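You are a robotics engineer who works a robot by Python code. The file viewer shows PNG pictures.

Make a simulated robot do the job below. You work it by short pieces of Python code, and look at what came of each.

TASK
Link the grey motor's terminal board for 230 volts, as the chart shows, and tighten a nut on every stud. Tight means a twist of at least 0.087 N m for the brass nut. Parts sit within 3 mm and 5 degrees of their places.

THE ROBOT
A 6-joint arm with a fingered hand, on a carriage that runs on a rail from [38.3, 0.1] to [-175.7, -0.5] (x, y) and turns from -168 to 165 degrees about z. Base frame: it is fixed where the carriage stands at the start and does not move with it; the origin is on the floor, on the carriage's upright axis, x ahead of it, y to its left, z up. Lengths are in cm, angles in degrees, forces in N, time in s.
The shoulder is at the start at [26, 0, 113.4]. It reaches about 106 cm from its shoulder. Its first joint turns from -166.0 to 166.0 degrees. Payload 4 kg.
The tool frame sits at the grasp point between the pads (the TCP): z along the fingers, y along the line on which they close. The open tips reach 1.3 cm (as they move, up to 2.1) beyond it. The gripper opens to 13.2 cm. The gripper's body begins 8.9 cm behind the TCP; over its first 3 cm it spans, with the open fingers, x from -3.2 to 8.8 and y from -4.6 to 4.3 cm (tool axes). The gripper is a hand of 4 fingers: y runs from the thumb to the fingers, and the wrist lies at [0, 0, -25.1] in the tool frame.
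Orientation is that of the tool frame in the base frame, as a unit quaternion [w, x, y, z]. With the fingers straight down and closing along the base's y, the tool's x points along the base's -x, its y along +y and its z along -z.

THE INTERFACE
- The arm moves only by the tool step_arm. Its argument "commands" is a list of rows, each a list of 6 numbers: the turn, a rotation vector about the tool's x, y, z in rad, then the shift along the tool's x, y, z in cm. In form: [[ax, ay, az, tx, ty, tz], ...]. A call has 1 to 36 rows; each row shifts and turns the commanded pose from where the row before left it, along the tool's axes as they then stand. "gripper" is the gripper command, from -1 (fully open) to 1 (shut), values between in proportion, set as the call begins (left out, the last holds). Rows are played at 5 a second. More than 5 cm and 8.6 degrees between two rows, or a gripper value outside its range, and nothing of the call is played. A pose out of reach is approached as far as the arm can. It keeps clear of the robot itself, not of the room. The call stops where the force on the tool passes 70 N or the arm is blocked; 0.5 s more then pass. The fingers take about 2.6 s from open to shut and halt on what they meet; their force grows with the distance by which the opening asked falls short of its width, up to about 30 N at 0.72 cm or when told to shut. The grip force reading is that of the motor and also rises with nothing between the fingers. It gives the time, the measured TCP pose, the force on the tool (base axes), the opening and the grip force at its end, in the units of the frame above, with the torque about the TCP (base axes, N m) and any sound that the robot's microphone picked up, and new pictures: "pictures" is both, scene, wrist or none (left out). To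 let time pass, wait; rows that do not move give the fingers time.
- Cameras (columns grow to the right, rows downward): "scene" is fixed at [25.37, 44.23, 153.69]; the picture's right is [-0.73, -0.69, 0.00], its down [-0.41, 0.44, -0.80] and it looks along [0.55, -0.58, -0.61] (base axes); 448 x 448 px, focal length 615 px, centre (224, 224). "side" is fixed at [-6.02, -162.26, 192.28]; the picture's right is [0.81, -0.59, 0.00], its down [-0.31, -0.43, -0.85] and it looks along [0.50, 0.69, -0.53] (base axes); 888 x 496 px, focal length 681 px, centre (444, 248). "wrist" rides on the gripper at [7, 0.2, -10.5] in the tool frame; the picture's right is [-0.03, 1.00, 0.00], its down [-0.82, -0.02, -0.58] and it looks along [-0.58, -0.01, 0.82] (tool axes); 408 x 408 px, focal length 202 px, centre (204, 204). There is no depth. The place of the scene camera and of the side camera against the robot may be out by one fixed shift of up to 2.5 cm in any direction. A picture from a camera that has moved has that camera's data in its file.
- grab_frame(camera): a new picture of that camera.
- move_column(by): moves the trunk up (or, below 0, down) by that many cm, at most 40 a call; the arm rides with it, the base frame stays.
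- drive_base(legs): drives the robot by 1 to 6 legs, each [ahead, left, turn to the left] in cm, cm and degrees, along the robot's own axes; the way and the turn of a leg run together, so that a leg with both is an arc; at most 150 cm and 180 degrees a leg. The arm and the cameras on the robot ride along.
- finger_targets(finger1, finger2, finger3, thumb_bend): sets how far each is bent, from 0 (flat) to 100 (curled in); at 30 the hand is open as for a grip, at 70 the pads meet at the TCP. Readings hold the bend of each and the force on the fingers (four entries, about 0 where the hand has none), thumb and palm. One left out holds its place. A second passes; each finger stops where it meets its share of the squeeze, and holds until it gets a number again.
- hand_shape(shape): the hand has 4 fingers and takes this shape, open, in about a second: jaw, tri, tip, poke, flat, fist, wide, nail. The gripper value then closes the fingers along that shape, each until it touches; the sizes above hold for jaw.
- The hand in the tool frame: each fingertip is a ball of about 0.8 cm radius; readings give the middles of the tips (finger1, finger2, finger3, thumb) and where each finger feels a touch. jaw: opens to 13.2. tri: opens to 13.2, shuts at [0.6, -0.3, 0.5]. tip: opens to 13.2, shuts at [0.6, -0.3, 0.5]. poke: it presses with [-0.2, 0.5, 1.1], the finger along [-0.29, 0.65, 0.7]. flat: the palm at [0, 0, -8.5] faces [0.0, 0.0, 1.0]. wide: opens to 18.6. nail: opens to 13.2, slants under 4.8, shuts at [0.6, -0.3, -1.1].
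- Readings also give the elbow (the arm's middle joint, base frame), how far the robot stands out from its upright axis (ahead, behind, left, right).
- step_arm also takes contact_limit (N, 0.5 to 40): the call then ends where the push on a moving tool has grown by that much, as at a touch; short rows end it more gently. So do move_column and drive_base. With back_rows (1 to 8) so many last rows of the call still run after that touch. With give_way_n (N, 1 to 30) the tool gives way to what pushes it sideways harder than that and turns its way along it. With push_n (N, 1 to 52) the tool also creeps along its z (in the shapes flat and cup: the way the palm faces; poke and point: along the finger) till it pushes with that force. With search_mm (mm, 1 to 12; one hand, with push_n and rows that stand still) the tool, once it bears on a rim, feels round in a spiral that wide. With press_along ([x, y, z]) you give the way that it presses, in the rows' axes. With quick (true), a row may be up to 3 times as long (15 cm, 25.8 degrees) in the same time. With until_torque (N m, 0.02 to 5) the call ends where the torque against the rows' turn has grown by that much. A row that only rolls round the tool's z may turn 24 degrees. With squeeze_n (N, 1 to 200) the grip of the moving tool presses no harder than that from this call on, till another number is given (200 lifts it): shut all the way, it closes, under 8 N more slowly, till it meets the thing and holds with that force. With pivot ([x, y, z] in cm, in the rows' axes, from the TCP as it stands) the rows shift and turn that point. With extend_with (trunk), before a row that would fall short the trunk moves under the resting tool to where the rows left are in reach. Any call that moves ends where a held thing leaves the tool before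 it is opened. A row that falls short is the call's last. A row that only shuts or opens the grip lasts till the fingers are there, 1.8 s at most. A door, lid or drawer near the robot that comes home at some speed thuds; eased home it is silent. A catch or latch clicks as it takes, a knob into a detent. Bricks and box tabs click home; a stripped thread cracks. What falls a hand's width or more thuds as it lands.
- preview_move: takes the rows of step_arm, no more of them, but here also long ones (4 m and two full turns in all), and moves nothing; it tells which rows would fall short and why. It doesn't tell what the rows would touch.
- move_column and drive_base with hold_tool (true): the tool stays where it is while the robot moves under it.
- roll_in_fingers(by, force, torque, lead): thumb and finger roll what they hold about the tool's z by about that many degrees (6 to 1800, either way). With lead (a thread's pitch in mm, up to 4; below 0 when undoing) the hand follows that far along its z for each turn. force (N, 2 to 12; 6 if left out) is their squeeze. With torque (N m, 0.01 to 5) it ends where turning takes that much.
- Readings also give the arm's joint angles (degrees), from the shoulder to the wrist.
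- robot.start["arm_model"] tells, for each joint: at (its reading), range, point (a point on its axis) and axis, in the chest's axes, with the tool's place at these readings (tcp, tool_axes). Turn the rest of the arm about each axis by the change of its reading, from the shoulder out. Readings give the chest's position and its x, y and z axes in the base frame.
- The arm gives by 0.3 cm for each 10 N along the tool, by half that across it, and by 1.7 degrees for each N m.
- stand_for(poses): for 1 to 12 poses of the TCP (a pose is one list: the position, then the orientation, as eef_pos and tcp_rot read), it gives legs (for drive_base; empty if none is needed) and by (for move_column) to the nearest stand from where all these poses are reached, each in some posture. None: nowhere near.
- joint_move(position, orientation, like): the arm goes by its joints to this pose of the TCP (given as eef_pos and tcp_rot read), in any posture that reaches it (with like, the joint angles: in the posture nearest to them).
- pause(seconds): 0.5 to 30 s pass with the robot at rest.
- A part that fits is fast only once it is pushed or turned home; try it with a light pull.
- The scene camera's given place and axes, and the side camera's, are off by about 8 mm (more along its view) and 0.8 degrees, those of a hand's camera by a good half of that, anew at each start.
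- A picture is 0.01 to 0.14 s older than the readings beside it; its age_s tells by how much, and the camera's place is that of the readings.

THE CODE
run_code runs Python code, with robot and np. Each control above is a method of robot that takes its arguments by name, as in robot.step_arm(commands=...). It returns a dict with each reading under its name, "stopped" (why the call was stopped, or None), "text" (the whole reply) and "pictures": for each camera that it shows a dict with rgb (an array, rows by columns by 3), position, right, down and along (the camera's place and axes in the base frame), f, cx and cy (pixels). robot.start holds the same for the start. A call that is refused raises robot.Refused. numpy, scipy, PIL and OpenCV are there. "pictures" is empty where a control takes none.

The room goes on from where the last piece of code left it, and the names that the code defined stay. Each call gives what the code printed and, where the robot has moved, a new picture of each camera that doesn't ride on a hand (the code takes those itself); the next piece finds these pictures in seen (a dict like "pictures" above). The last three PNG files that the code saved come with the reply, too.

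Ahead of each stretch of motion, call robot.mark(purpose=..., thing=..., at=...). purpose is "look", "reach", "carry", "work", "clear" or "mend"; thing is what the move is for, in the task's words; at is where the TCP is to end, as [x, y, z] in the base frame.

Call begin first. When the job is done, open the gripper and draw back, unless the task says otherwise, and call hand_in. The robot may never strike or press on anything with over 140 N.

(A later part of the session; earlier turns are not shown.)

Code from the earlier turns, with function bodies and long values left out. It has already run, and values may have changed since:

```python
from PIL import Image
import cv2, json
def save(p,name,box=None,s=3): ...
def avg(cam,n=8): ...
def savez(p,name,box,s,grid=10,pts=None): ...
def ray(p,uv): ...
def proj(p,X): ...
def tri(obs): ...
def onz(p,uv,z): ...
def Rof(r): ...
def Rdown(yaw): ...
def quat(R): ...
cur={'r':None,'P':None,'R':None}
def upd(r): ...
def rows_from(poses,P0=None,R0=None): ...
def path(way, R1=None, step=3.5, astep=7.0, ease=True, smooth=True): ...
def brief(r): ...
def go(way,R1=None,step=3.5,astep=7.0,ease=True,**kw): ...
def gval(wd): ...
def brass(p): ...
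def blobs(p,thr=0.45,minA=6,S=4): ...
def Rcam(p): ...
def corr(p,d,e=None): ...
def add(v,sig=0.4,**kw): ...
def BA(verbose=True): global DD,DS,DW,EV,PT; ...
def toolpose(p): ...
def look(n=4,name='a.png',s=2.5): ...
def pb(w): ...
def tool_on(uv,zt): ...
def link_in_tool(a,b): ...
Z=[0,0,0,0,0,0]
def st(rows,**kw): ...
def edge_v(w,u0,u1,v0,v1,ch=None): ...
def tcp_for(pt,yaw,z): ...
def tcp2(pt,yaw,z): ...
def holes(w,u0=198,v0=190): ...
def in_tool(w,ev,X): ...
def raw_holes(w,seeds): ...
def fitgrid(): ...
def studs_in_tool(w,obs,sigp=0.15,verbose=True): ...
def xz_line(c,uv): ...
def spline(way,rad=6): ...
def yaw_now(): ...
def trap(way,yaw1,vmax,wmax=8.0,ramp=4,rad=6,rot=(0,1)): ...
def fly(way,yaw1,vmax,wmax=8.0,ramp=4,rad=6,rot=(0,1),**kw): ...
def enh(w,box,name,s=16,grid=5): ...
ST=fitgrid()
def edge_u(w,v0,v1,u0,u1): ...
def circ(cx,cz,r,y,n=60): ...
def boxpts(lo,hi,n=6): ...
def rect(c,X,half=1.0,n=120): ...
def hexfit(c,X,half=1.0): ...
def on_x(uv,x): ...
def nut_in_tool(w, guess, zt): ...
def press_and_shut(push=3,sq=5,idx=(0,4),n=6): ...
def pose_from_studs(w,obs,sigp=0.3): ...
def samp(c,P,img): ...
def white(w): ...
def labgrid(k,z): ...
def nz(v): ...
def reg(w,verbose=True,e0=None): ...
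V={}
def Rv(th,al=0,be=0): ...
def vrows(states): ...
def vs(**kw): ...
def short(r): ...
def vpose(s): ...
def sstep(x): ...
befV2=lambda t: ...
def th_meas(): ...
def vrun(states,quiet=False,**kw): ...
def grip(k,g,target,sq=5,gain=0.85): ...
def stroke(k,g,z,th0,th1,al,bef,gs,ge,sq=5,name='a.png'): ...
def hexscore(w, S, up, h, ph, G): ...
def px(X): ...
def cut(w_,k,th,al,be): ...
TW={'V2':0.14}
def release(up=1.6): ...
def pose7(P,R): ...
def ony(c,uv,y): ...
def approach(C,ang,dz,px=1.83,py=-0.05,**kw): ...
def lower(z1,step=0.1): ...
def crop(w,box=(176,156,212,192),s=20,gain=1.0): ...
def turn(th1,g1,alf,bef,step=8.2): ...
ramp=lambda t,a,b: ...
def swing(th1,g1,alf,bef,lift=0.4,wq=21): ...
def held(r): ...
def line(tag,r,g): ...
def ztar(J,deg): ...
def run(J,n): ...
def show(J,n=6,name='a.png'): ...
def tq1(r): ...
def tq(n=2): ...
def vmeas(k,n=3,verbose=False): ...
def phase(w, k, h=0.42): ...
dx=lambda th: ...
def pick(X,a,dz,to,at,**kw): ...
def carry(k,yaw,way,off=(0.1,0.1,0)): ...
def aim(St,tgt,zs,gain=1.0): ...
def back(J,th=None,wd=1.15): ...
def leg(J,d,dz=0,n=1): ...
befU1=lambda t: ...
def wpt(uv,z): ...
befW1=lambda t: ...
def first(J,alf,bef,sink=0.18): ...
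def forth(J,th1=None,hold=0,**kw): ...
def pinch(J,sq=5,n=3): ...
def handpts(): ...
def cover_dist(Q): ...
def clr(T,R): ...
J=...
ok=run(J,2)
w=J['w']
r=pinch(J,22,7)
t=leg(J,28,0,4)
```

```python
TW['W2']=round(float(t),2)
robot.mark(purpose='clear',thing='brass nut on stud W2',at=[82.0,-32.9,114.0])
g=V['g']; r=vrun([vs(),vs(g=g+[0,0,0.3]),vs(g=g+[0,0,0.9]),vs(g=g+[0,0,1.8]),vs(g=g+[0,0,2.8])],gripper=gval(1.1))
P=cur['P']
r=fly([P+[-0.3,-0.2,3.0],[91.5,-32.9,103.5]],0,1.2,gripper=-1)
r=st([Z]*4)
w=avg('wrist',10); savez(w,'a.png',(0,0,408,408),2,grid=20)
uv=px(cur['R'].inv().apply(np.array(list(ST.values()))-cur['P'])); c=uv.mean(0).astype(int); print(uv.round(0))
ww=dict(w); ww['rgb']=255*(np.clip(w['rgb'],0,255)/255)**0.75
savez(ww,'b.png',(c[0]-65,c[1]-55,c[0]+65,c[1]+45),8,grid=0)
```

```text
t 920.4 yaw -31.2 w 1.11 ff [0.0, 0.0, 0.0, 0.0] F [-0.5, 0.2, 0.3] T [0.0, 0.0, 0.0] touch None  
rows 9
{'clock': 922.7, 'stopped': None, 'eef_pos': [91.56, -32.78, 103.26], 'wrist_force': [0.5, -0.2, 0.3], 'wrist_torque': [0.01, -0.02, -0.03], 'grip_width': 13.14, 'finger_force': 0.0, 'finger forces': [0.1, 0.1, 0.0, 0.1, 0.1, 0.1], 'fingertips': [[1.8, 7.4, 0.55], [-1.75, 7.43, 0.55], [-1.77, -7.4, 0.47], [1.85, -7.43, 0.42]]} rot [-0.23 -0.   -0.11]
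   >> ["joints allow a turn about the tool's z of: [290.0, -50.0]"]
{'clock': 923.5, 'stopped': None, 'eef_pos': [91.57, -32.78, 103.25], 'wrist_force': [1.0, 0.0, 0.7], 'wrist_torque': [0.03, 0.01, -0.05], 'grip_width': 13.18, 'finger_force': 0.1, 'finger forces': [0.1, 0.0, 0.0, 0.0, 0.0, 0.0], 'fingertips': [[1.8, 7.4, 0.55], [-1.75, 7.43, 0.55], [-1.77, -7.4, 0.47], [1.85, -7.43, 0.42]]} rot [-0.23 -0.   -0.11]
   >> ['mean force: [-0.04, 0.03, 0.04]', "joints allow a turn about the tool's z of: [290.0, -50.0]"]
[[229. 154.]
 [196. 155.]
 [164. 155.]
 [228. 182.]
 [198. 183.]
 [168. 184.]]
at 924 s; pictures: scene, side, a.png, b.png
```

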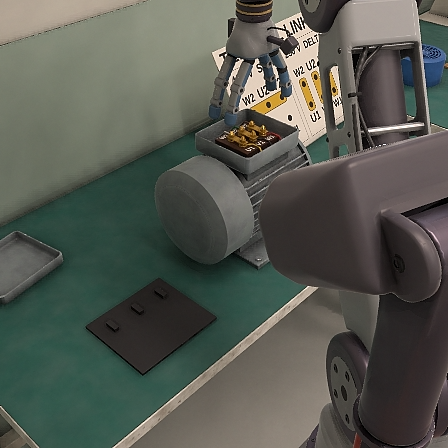

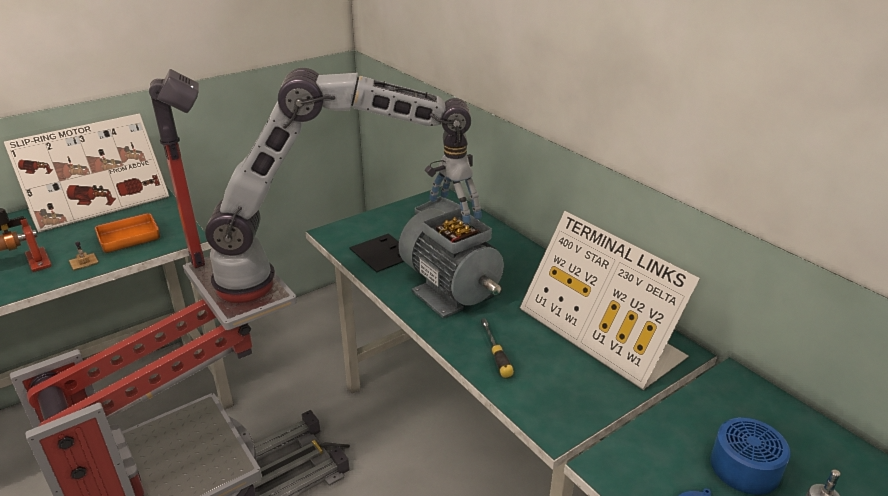

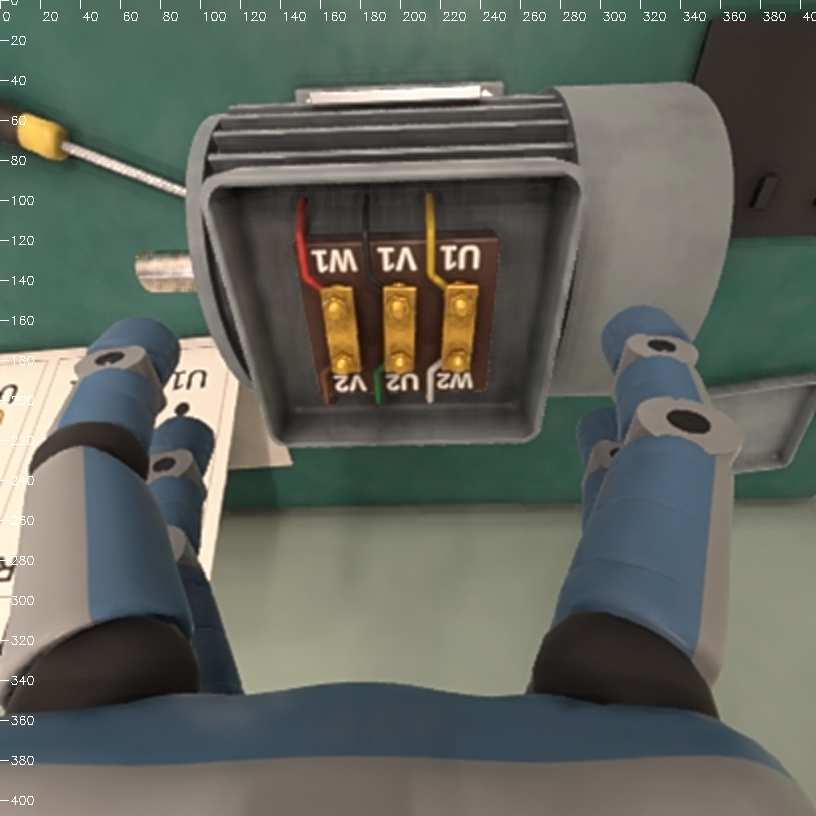

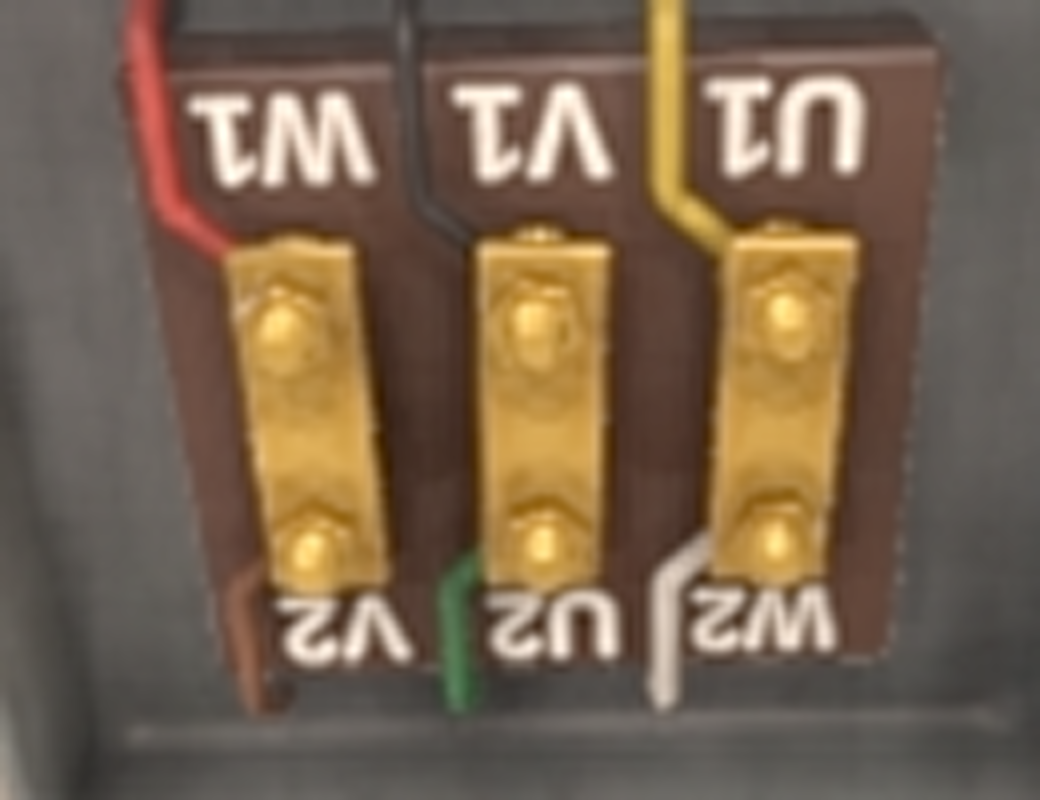

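```python
r=fly([[88.0,-32.9,109.0],[78.0,-31.0,115.0]],0,3.0)
a=avg('side',6)['rgb']; b=np.asarray(robot.start['pictures']['side']['rgb']).astype(float)
box=(slice(170,420),slice(300,740))
im=np.vstack([b[box],a[box]]).clip(0,255).astype('uint8'); Image.fromarray(cv2.resize(im,None,fx=2,fy=2,interpolation=cv2.INTER_CUBIC)).save('a.png')
a=avg('scene',6)['rgb']; b=np.asarray(robot.start['pictures']['scene']['rgb']).astype(float)
Image.fromarray(cv2.resize(np.hstack([b,a]).clip(0,255).astype('uint8'),None,fx=1.4,fy=1.4,interpolation=cv2.INTER_CUBIC)).save('b.png'); print(TW)
```

```text
rows 10
{'clock': 925.9, 'stopped': None, 'eef_pos': [77.85, -31.31, 115.16], 'wrist_force': [0.2, -0.1, 0.1], 'wrist_torque': [0.01, -0.01, 0.0], 'grip_width': 13.18, 'finger_force': 0.1, 'finger forces': [0.0, 0.0, 0.0, 0.0, 0.0, 0.0], 'fingertips': [[1.8, 7.4, 0.55], [-1.75, 7.43, 0.55], [-1.77, -7.4, 0.47], [1.85, -7.43, 0.42]]} rot [-0.    0.11 -0.11]
   >> ["joints allow a turn about the tool's z of: [300.0, -40.0]"]
{'V2': 0.14, 'U2': 0.15, 'V1': 0.14, 'U1': 0.15, 'W1': 0.16, 'W2': 0.16}
at 926 s; pictures: scene, side, a.png, b.png
```

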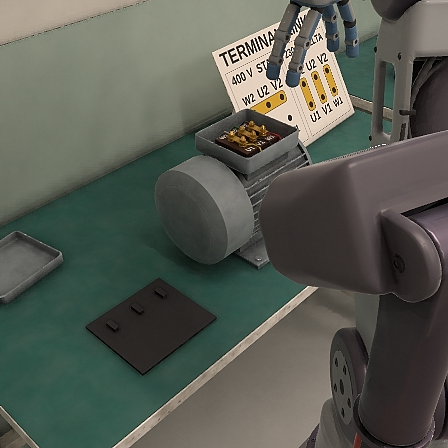

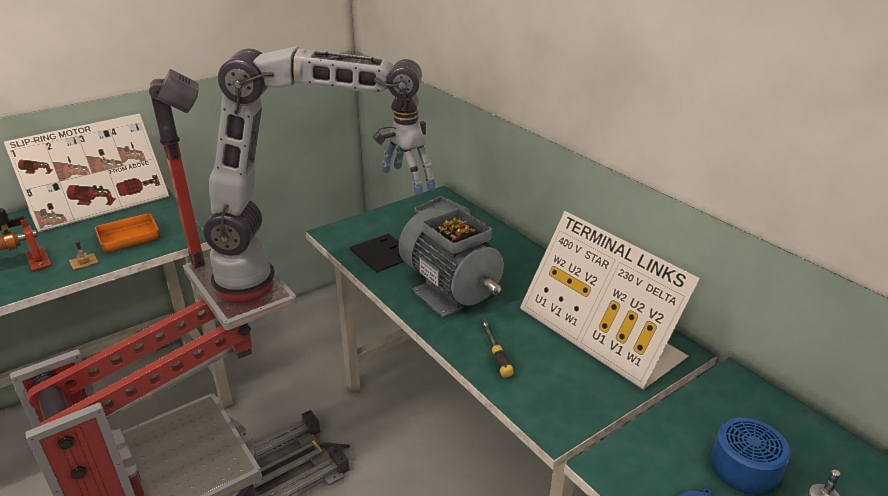

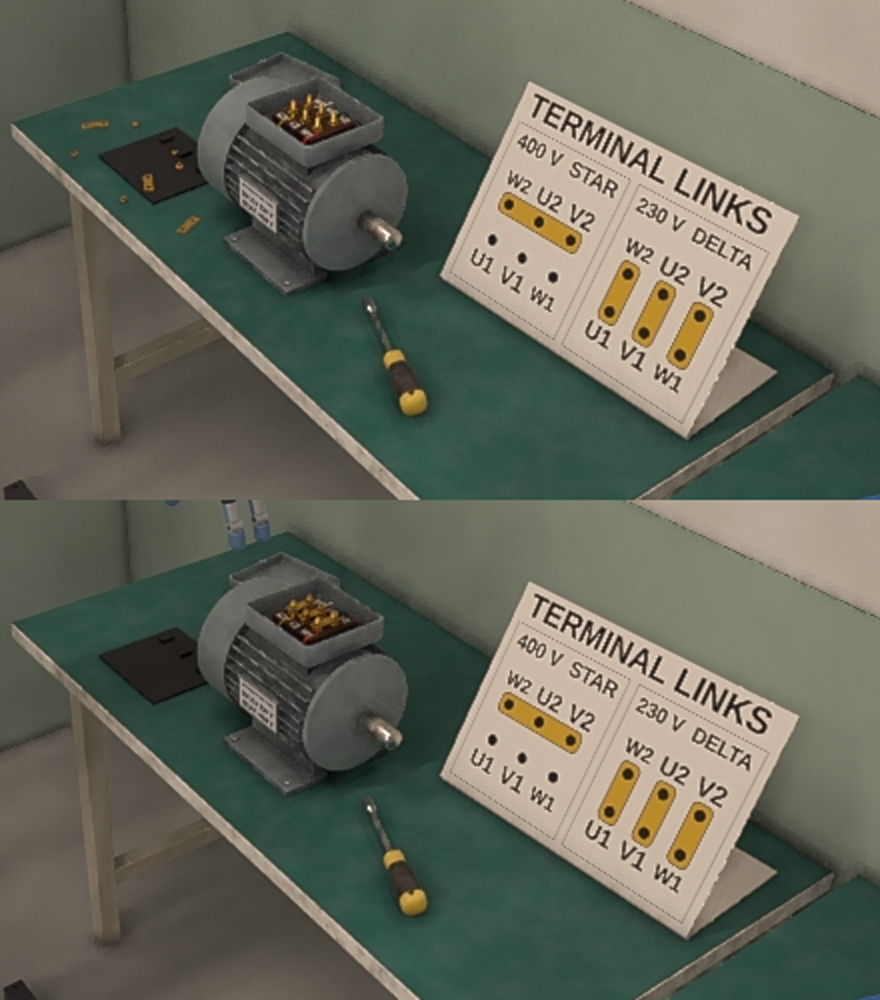

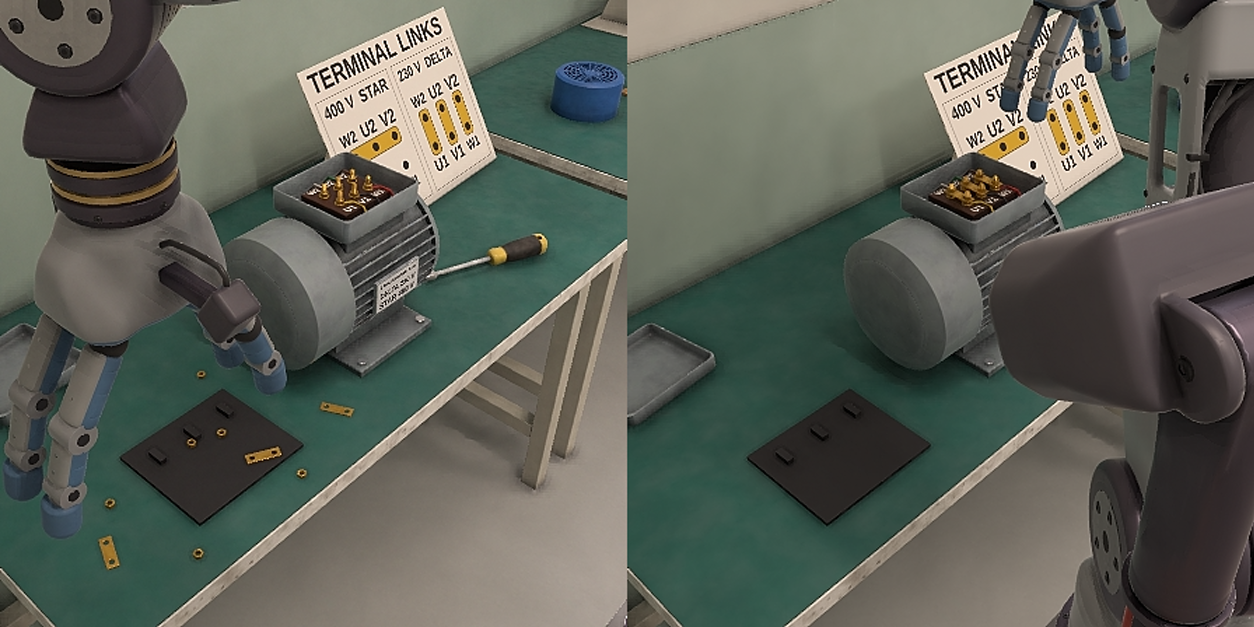

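Request:
hand_in()

```text
Handed in.
```

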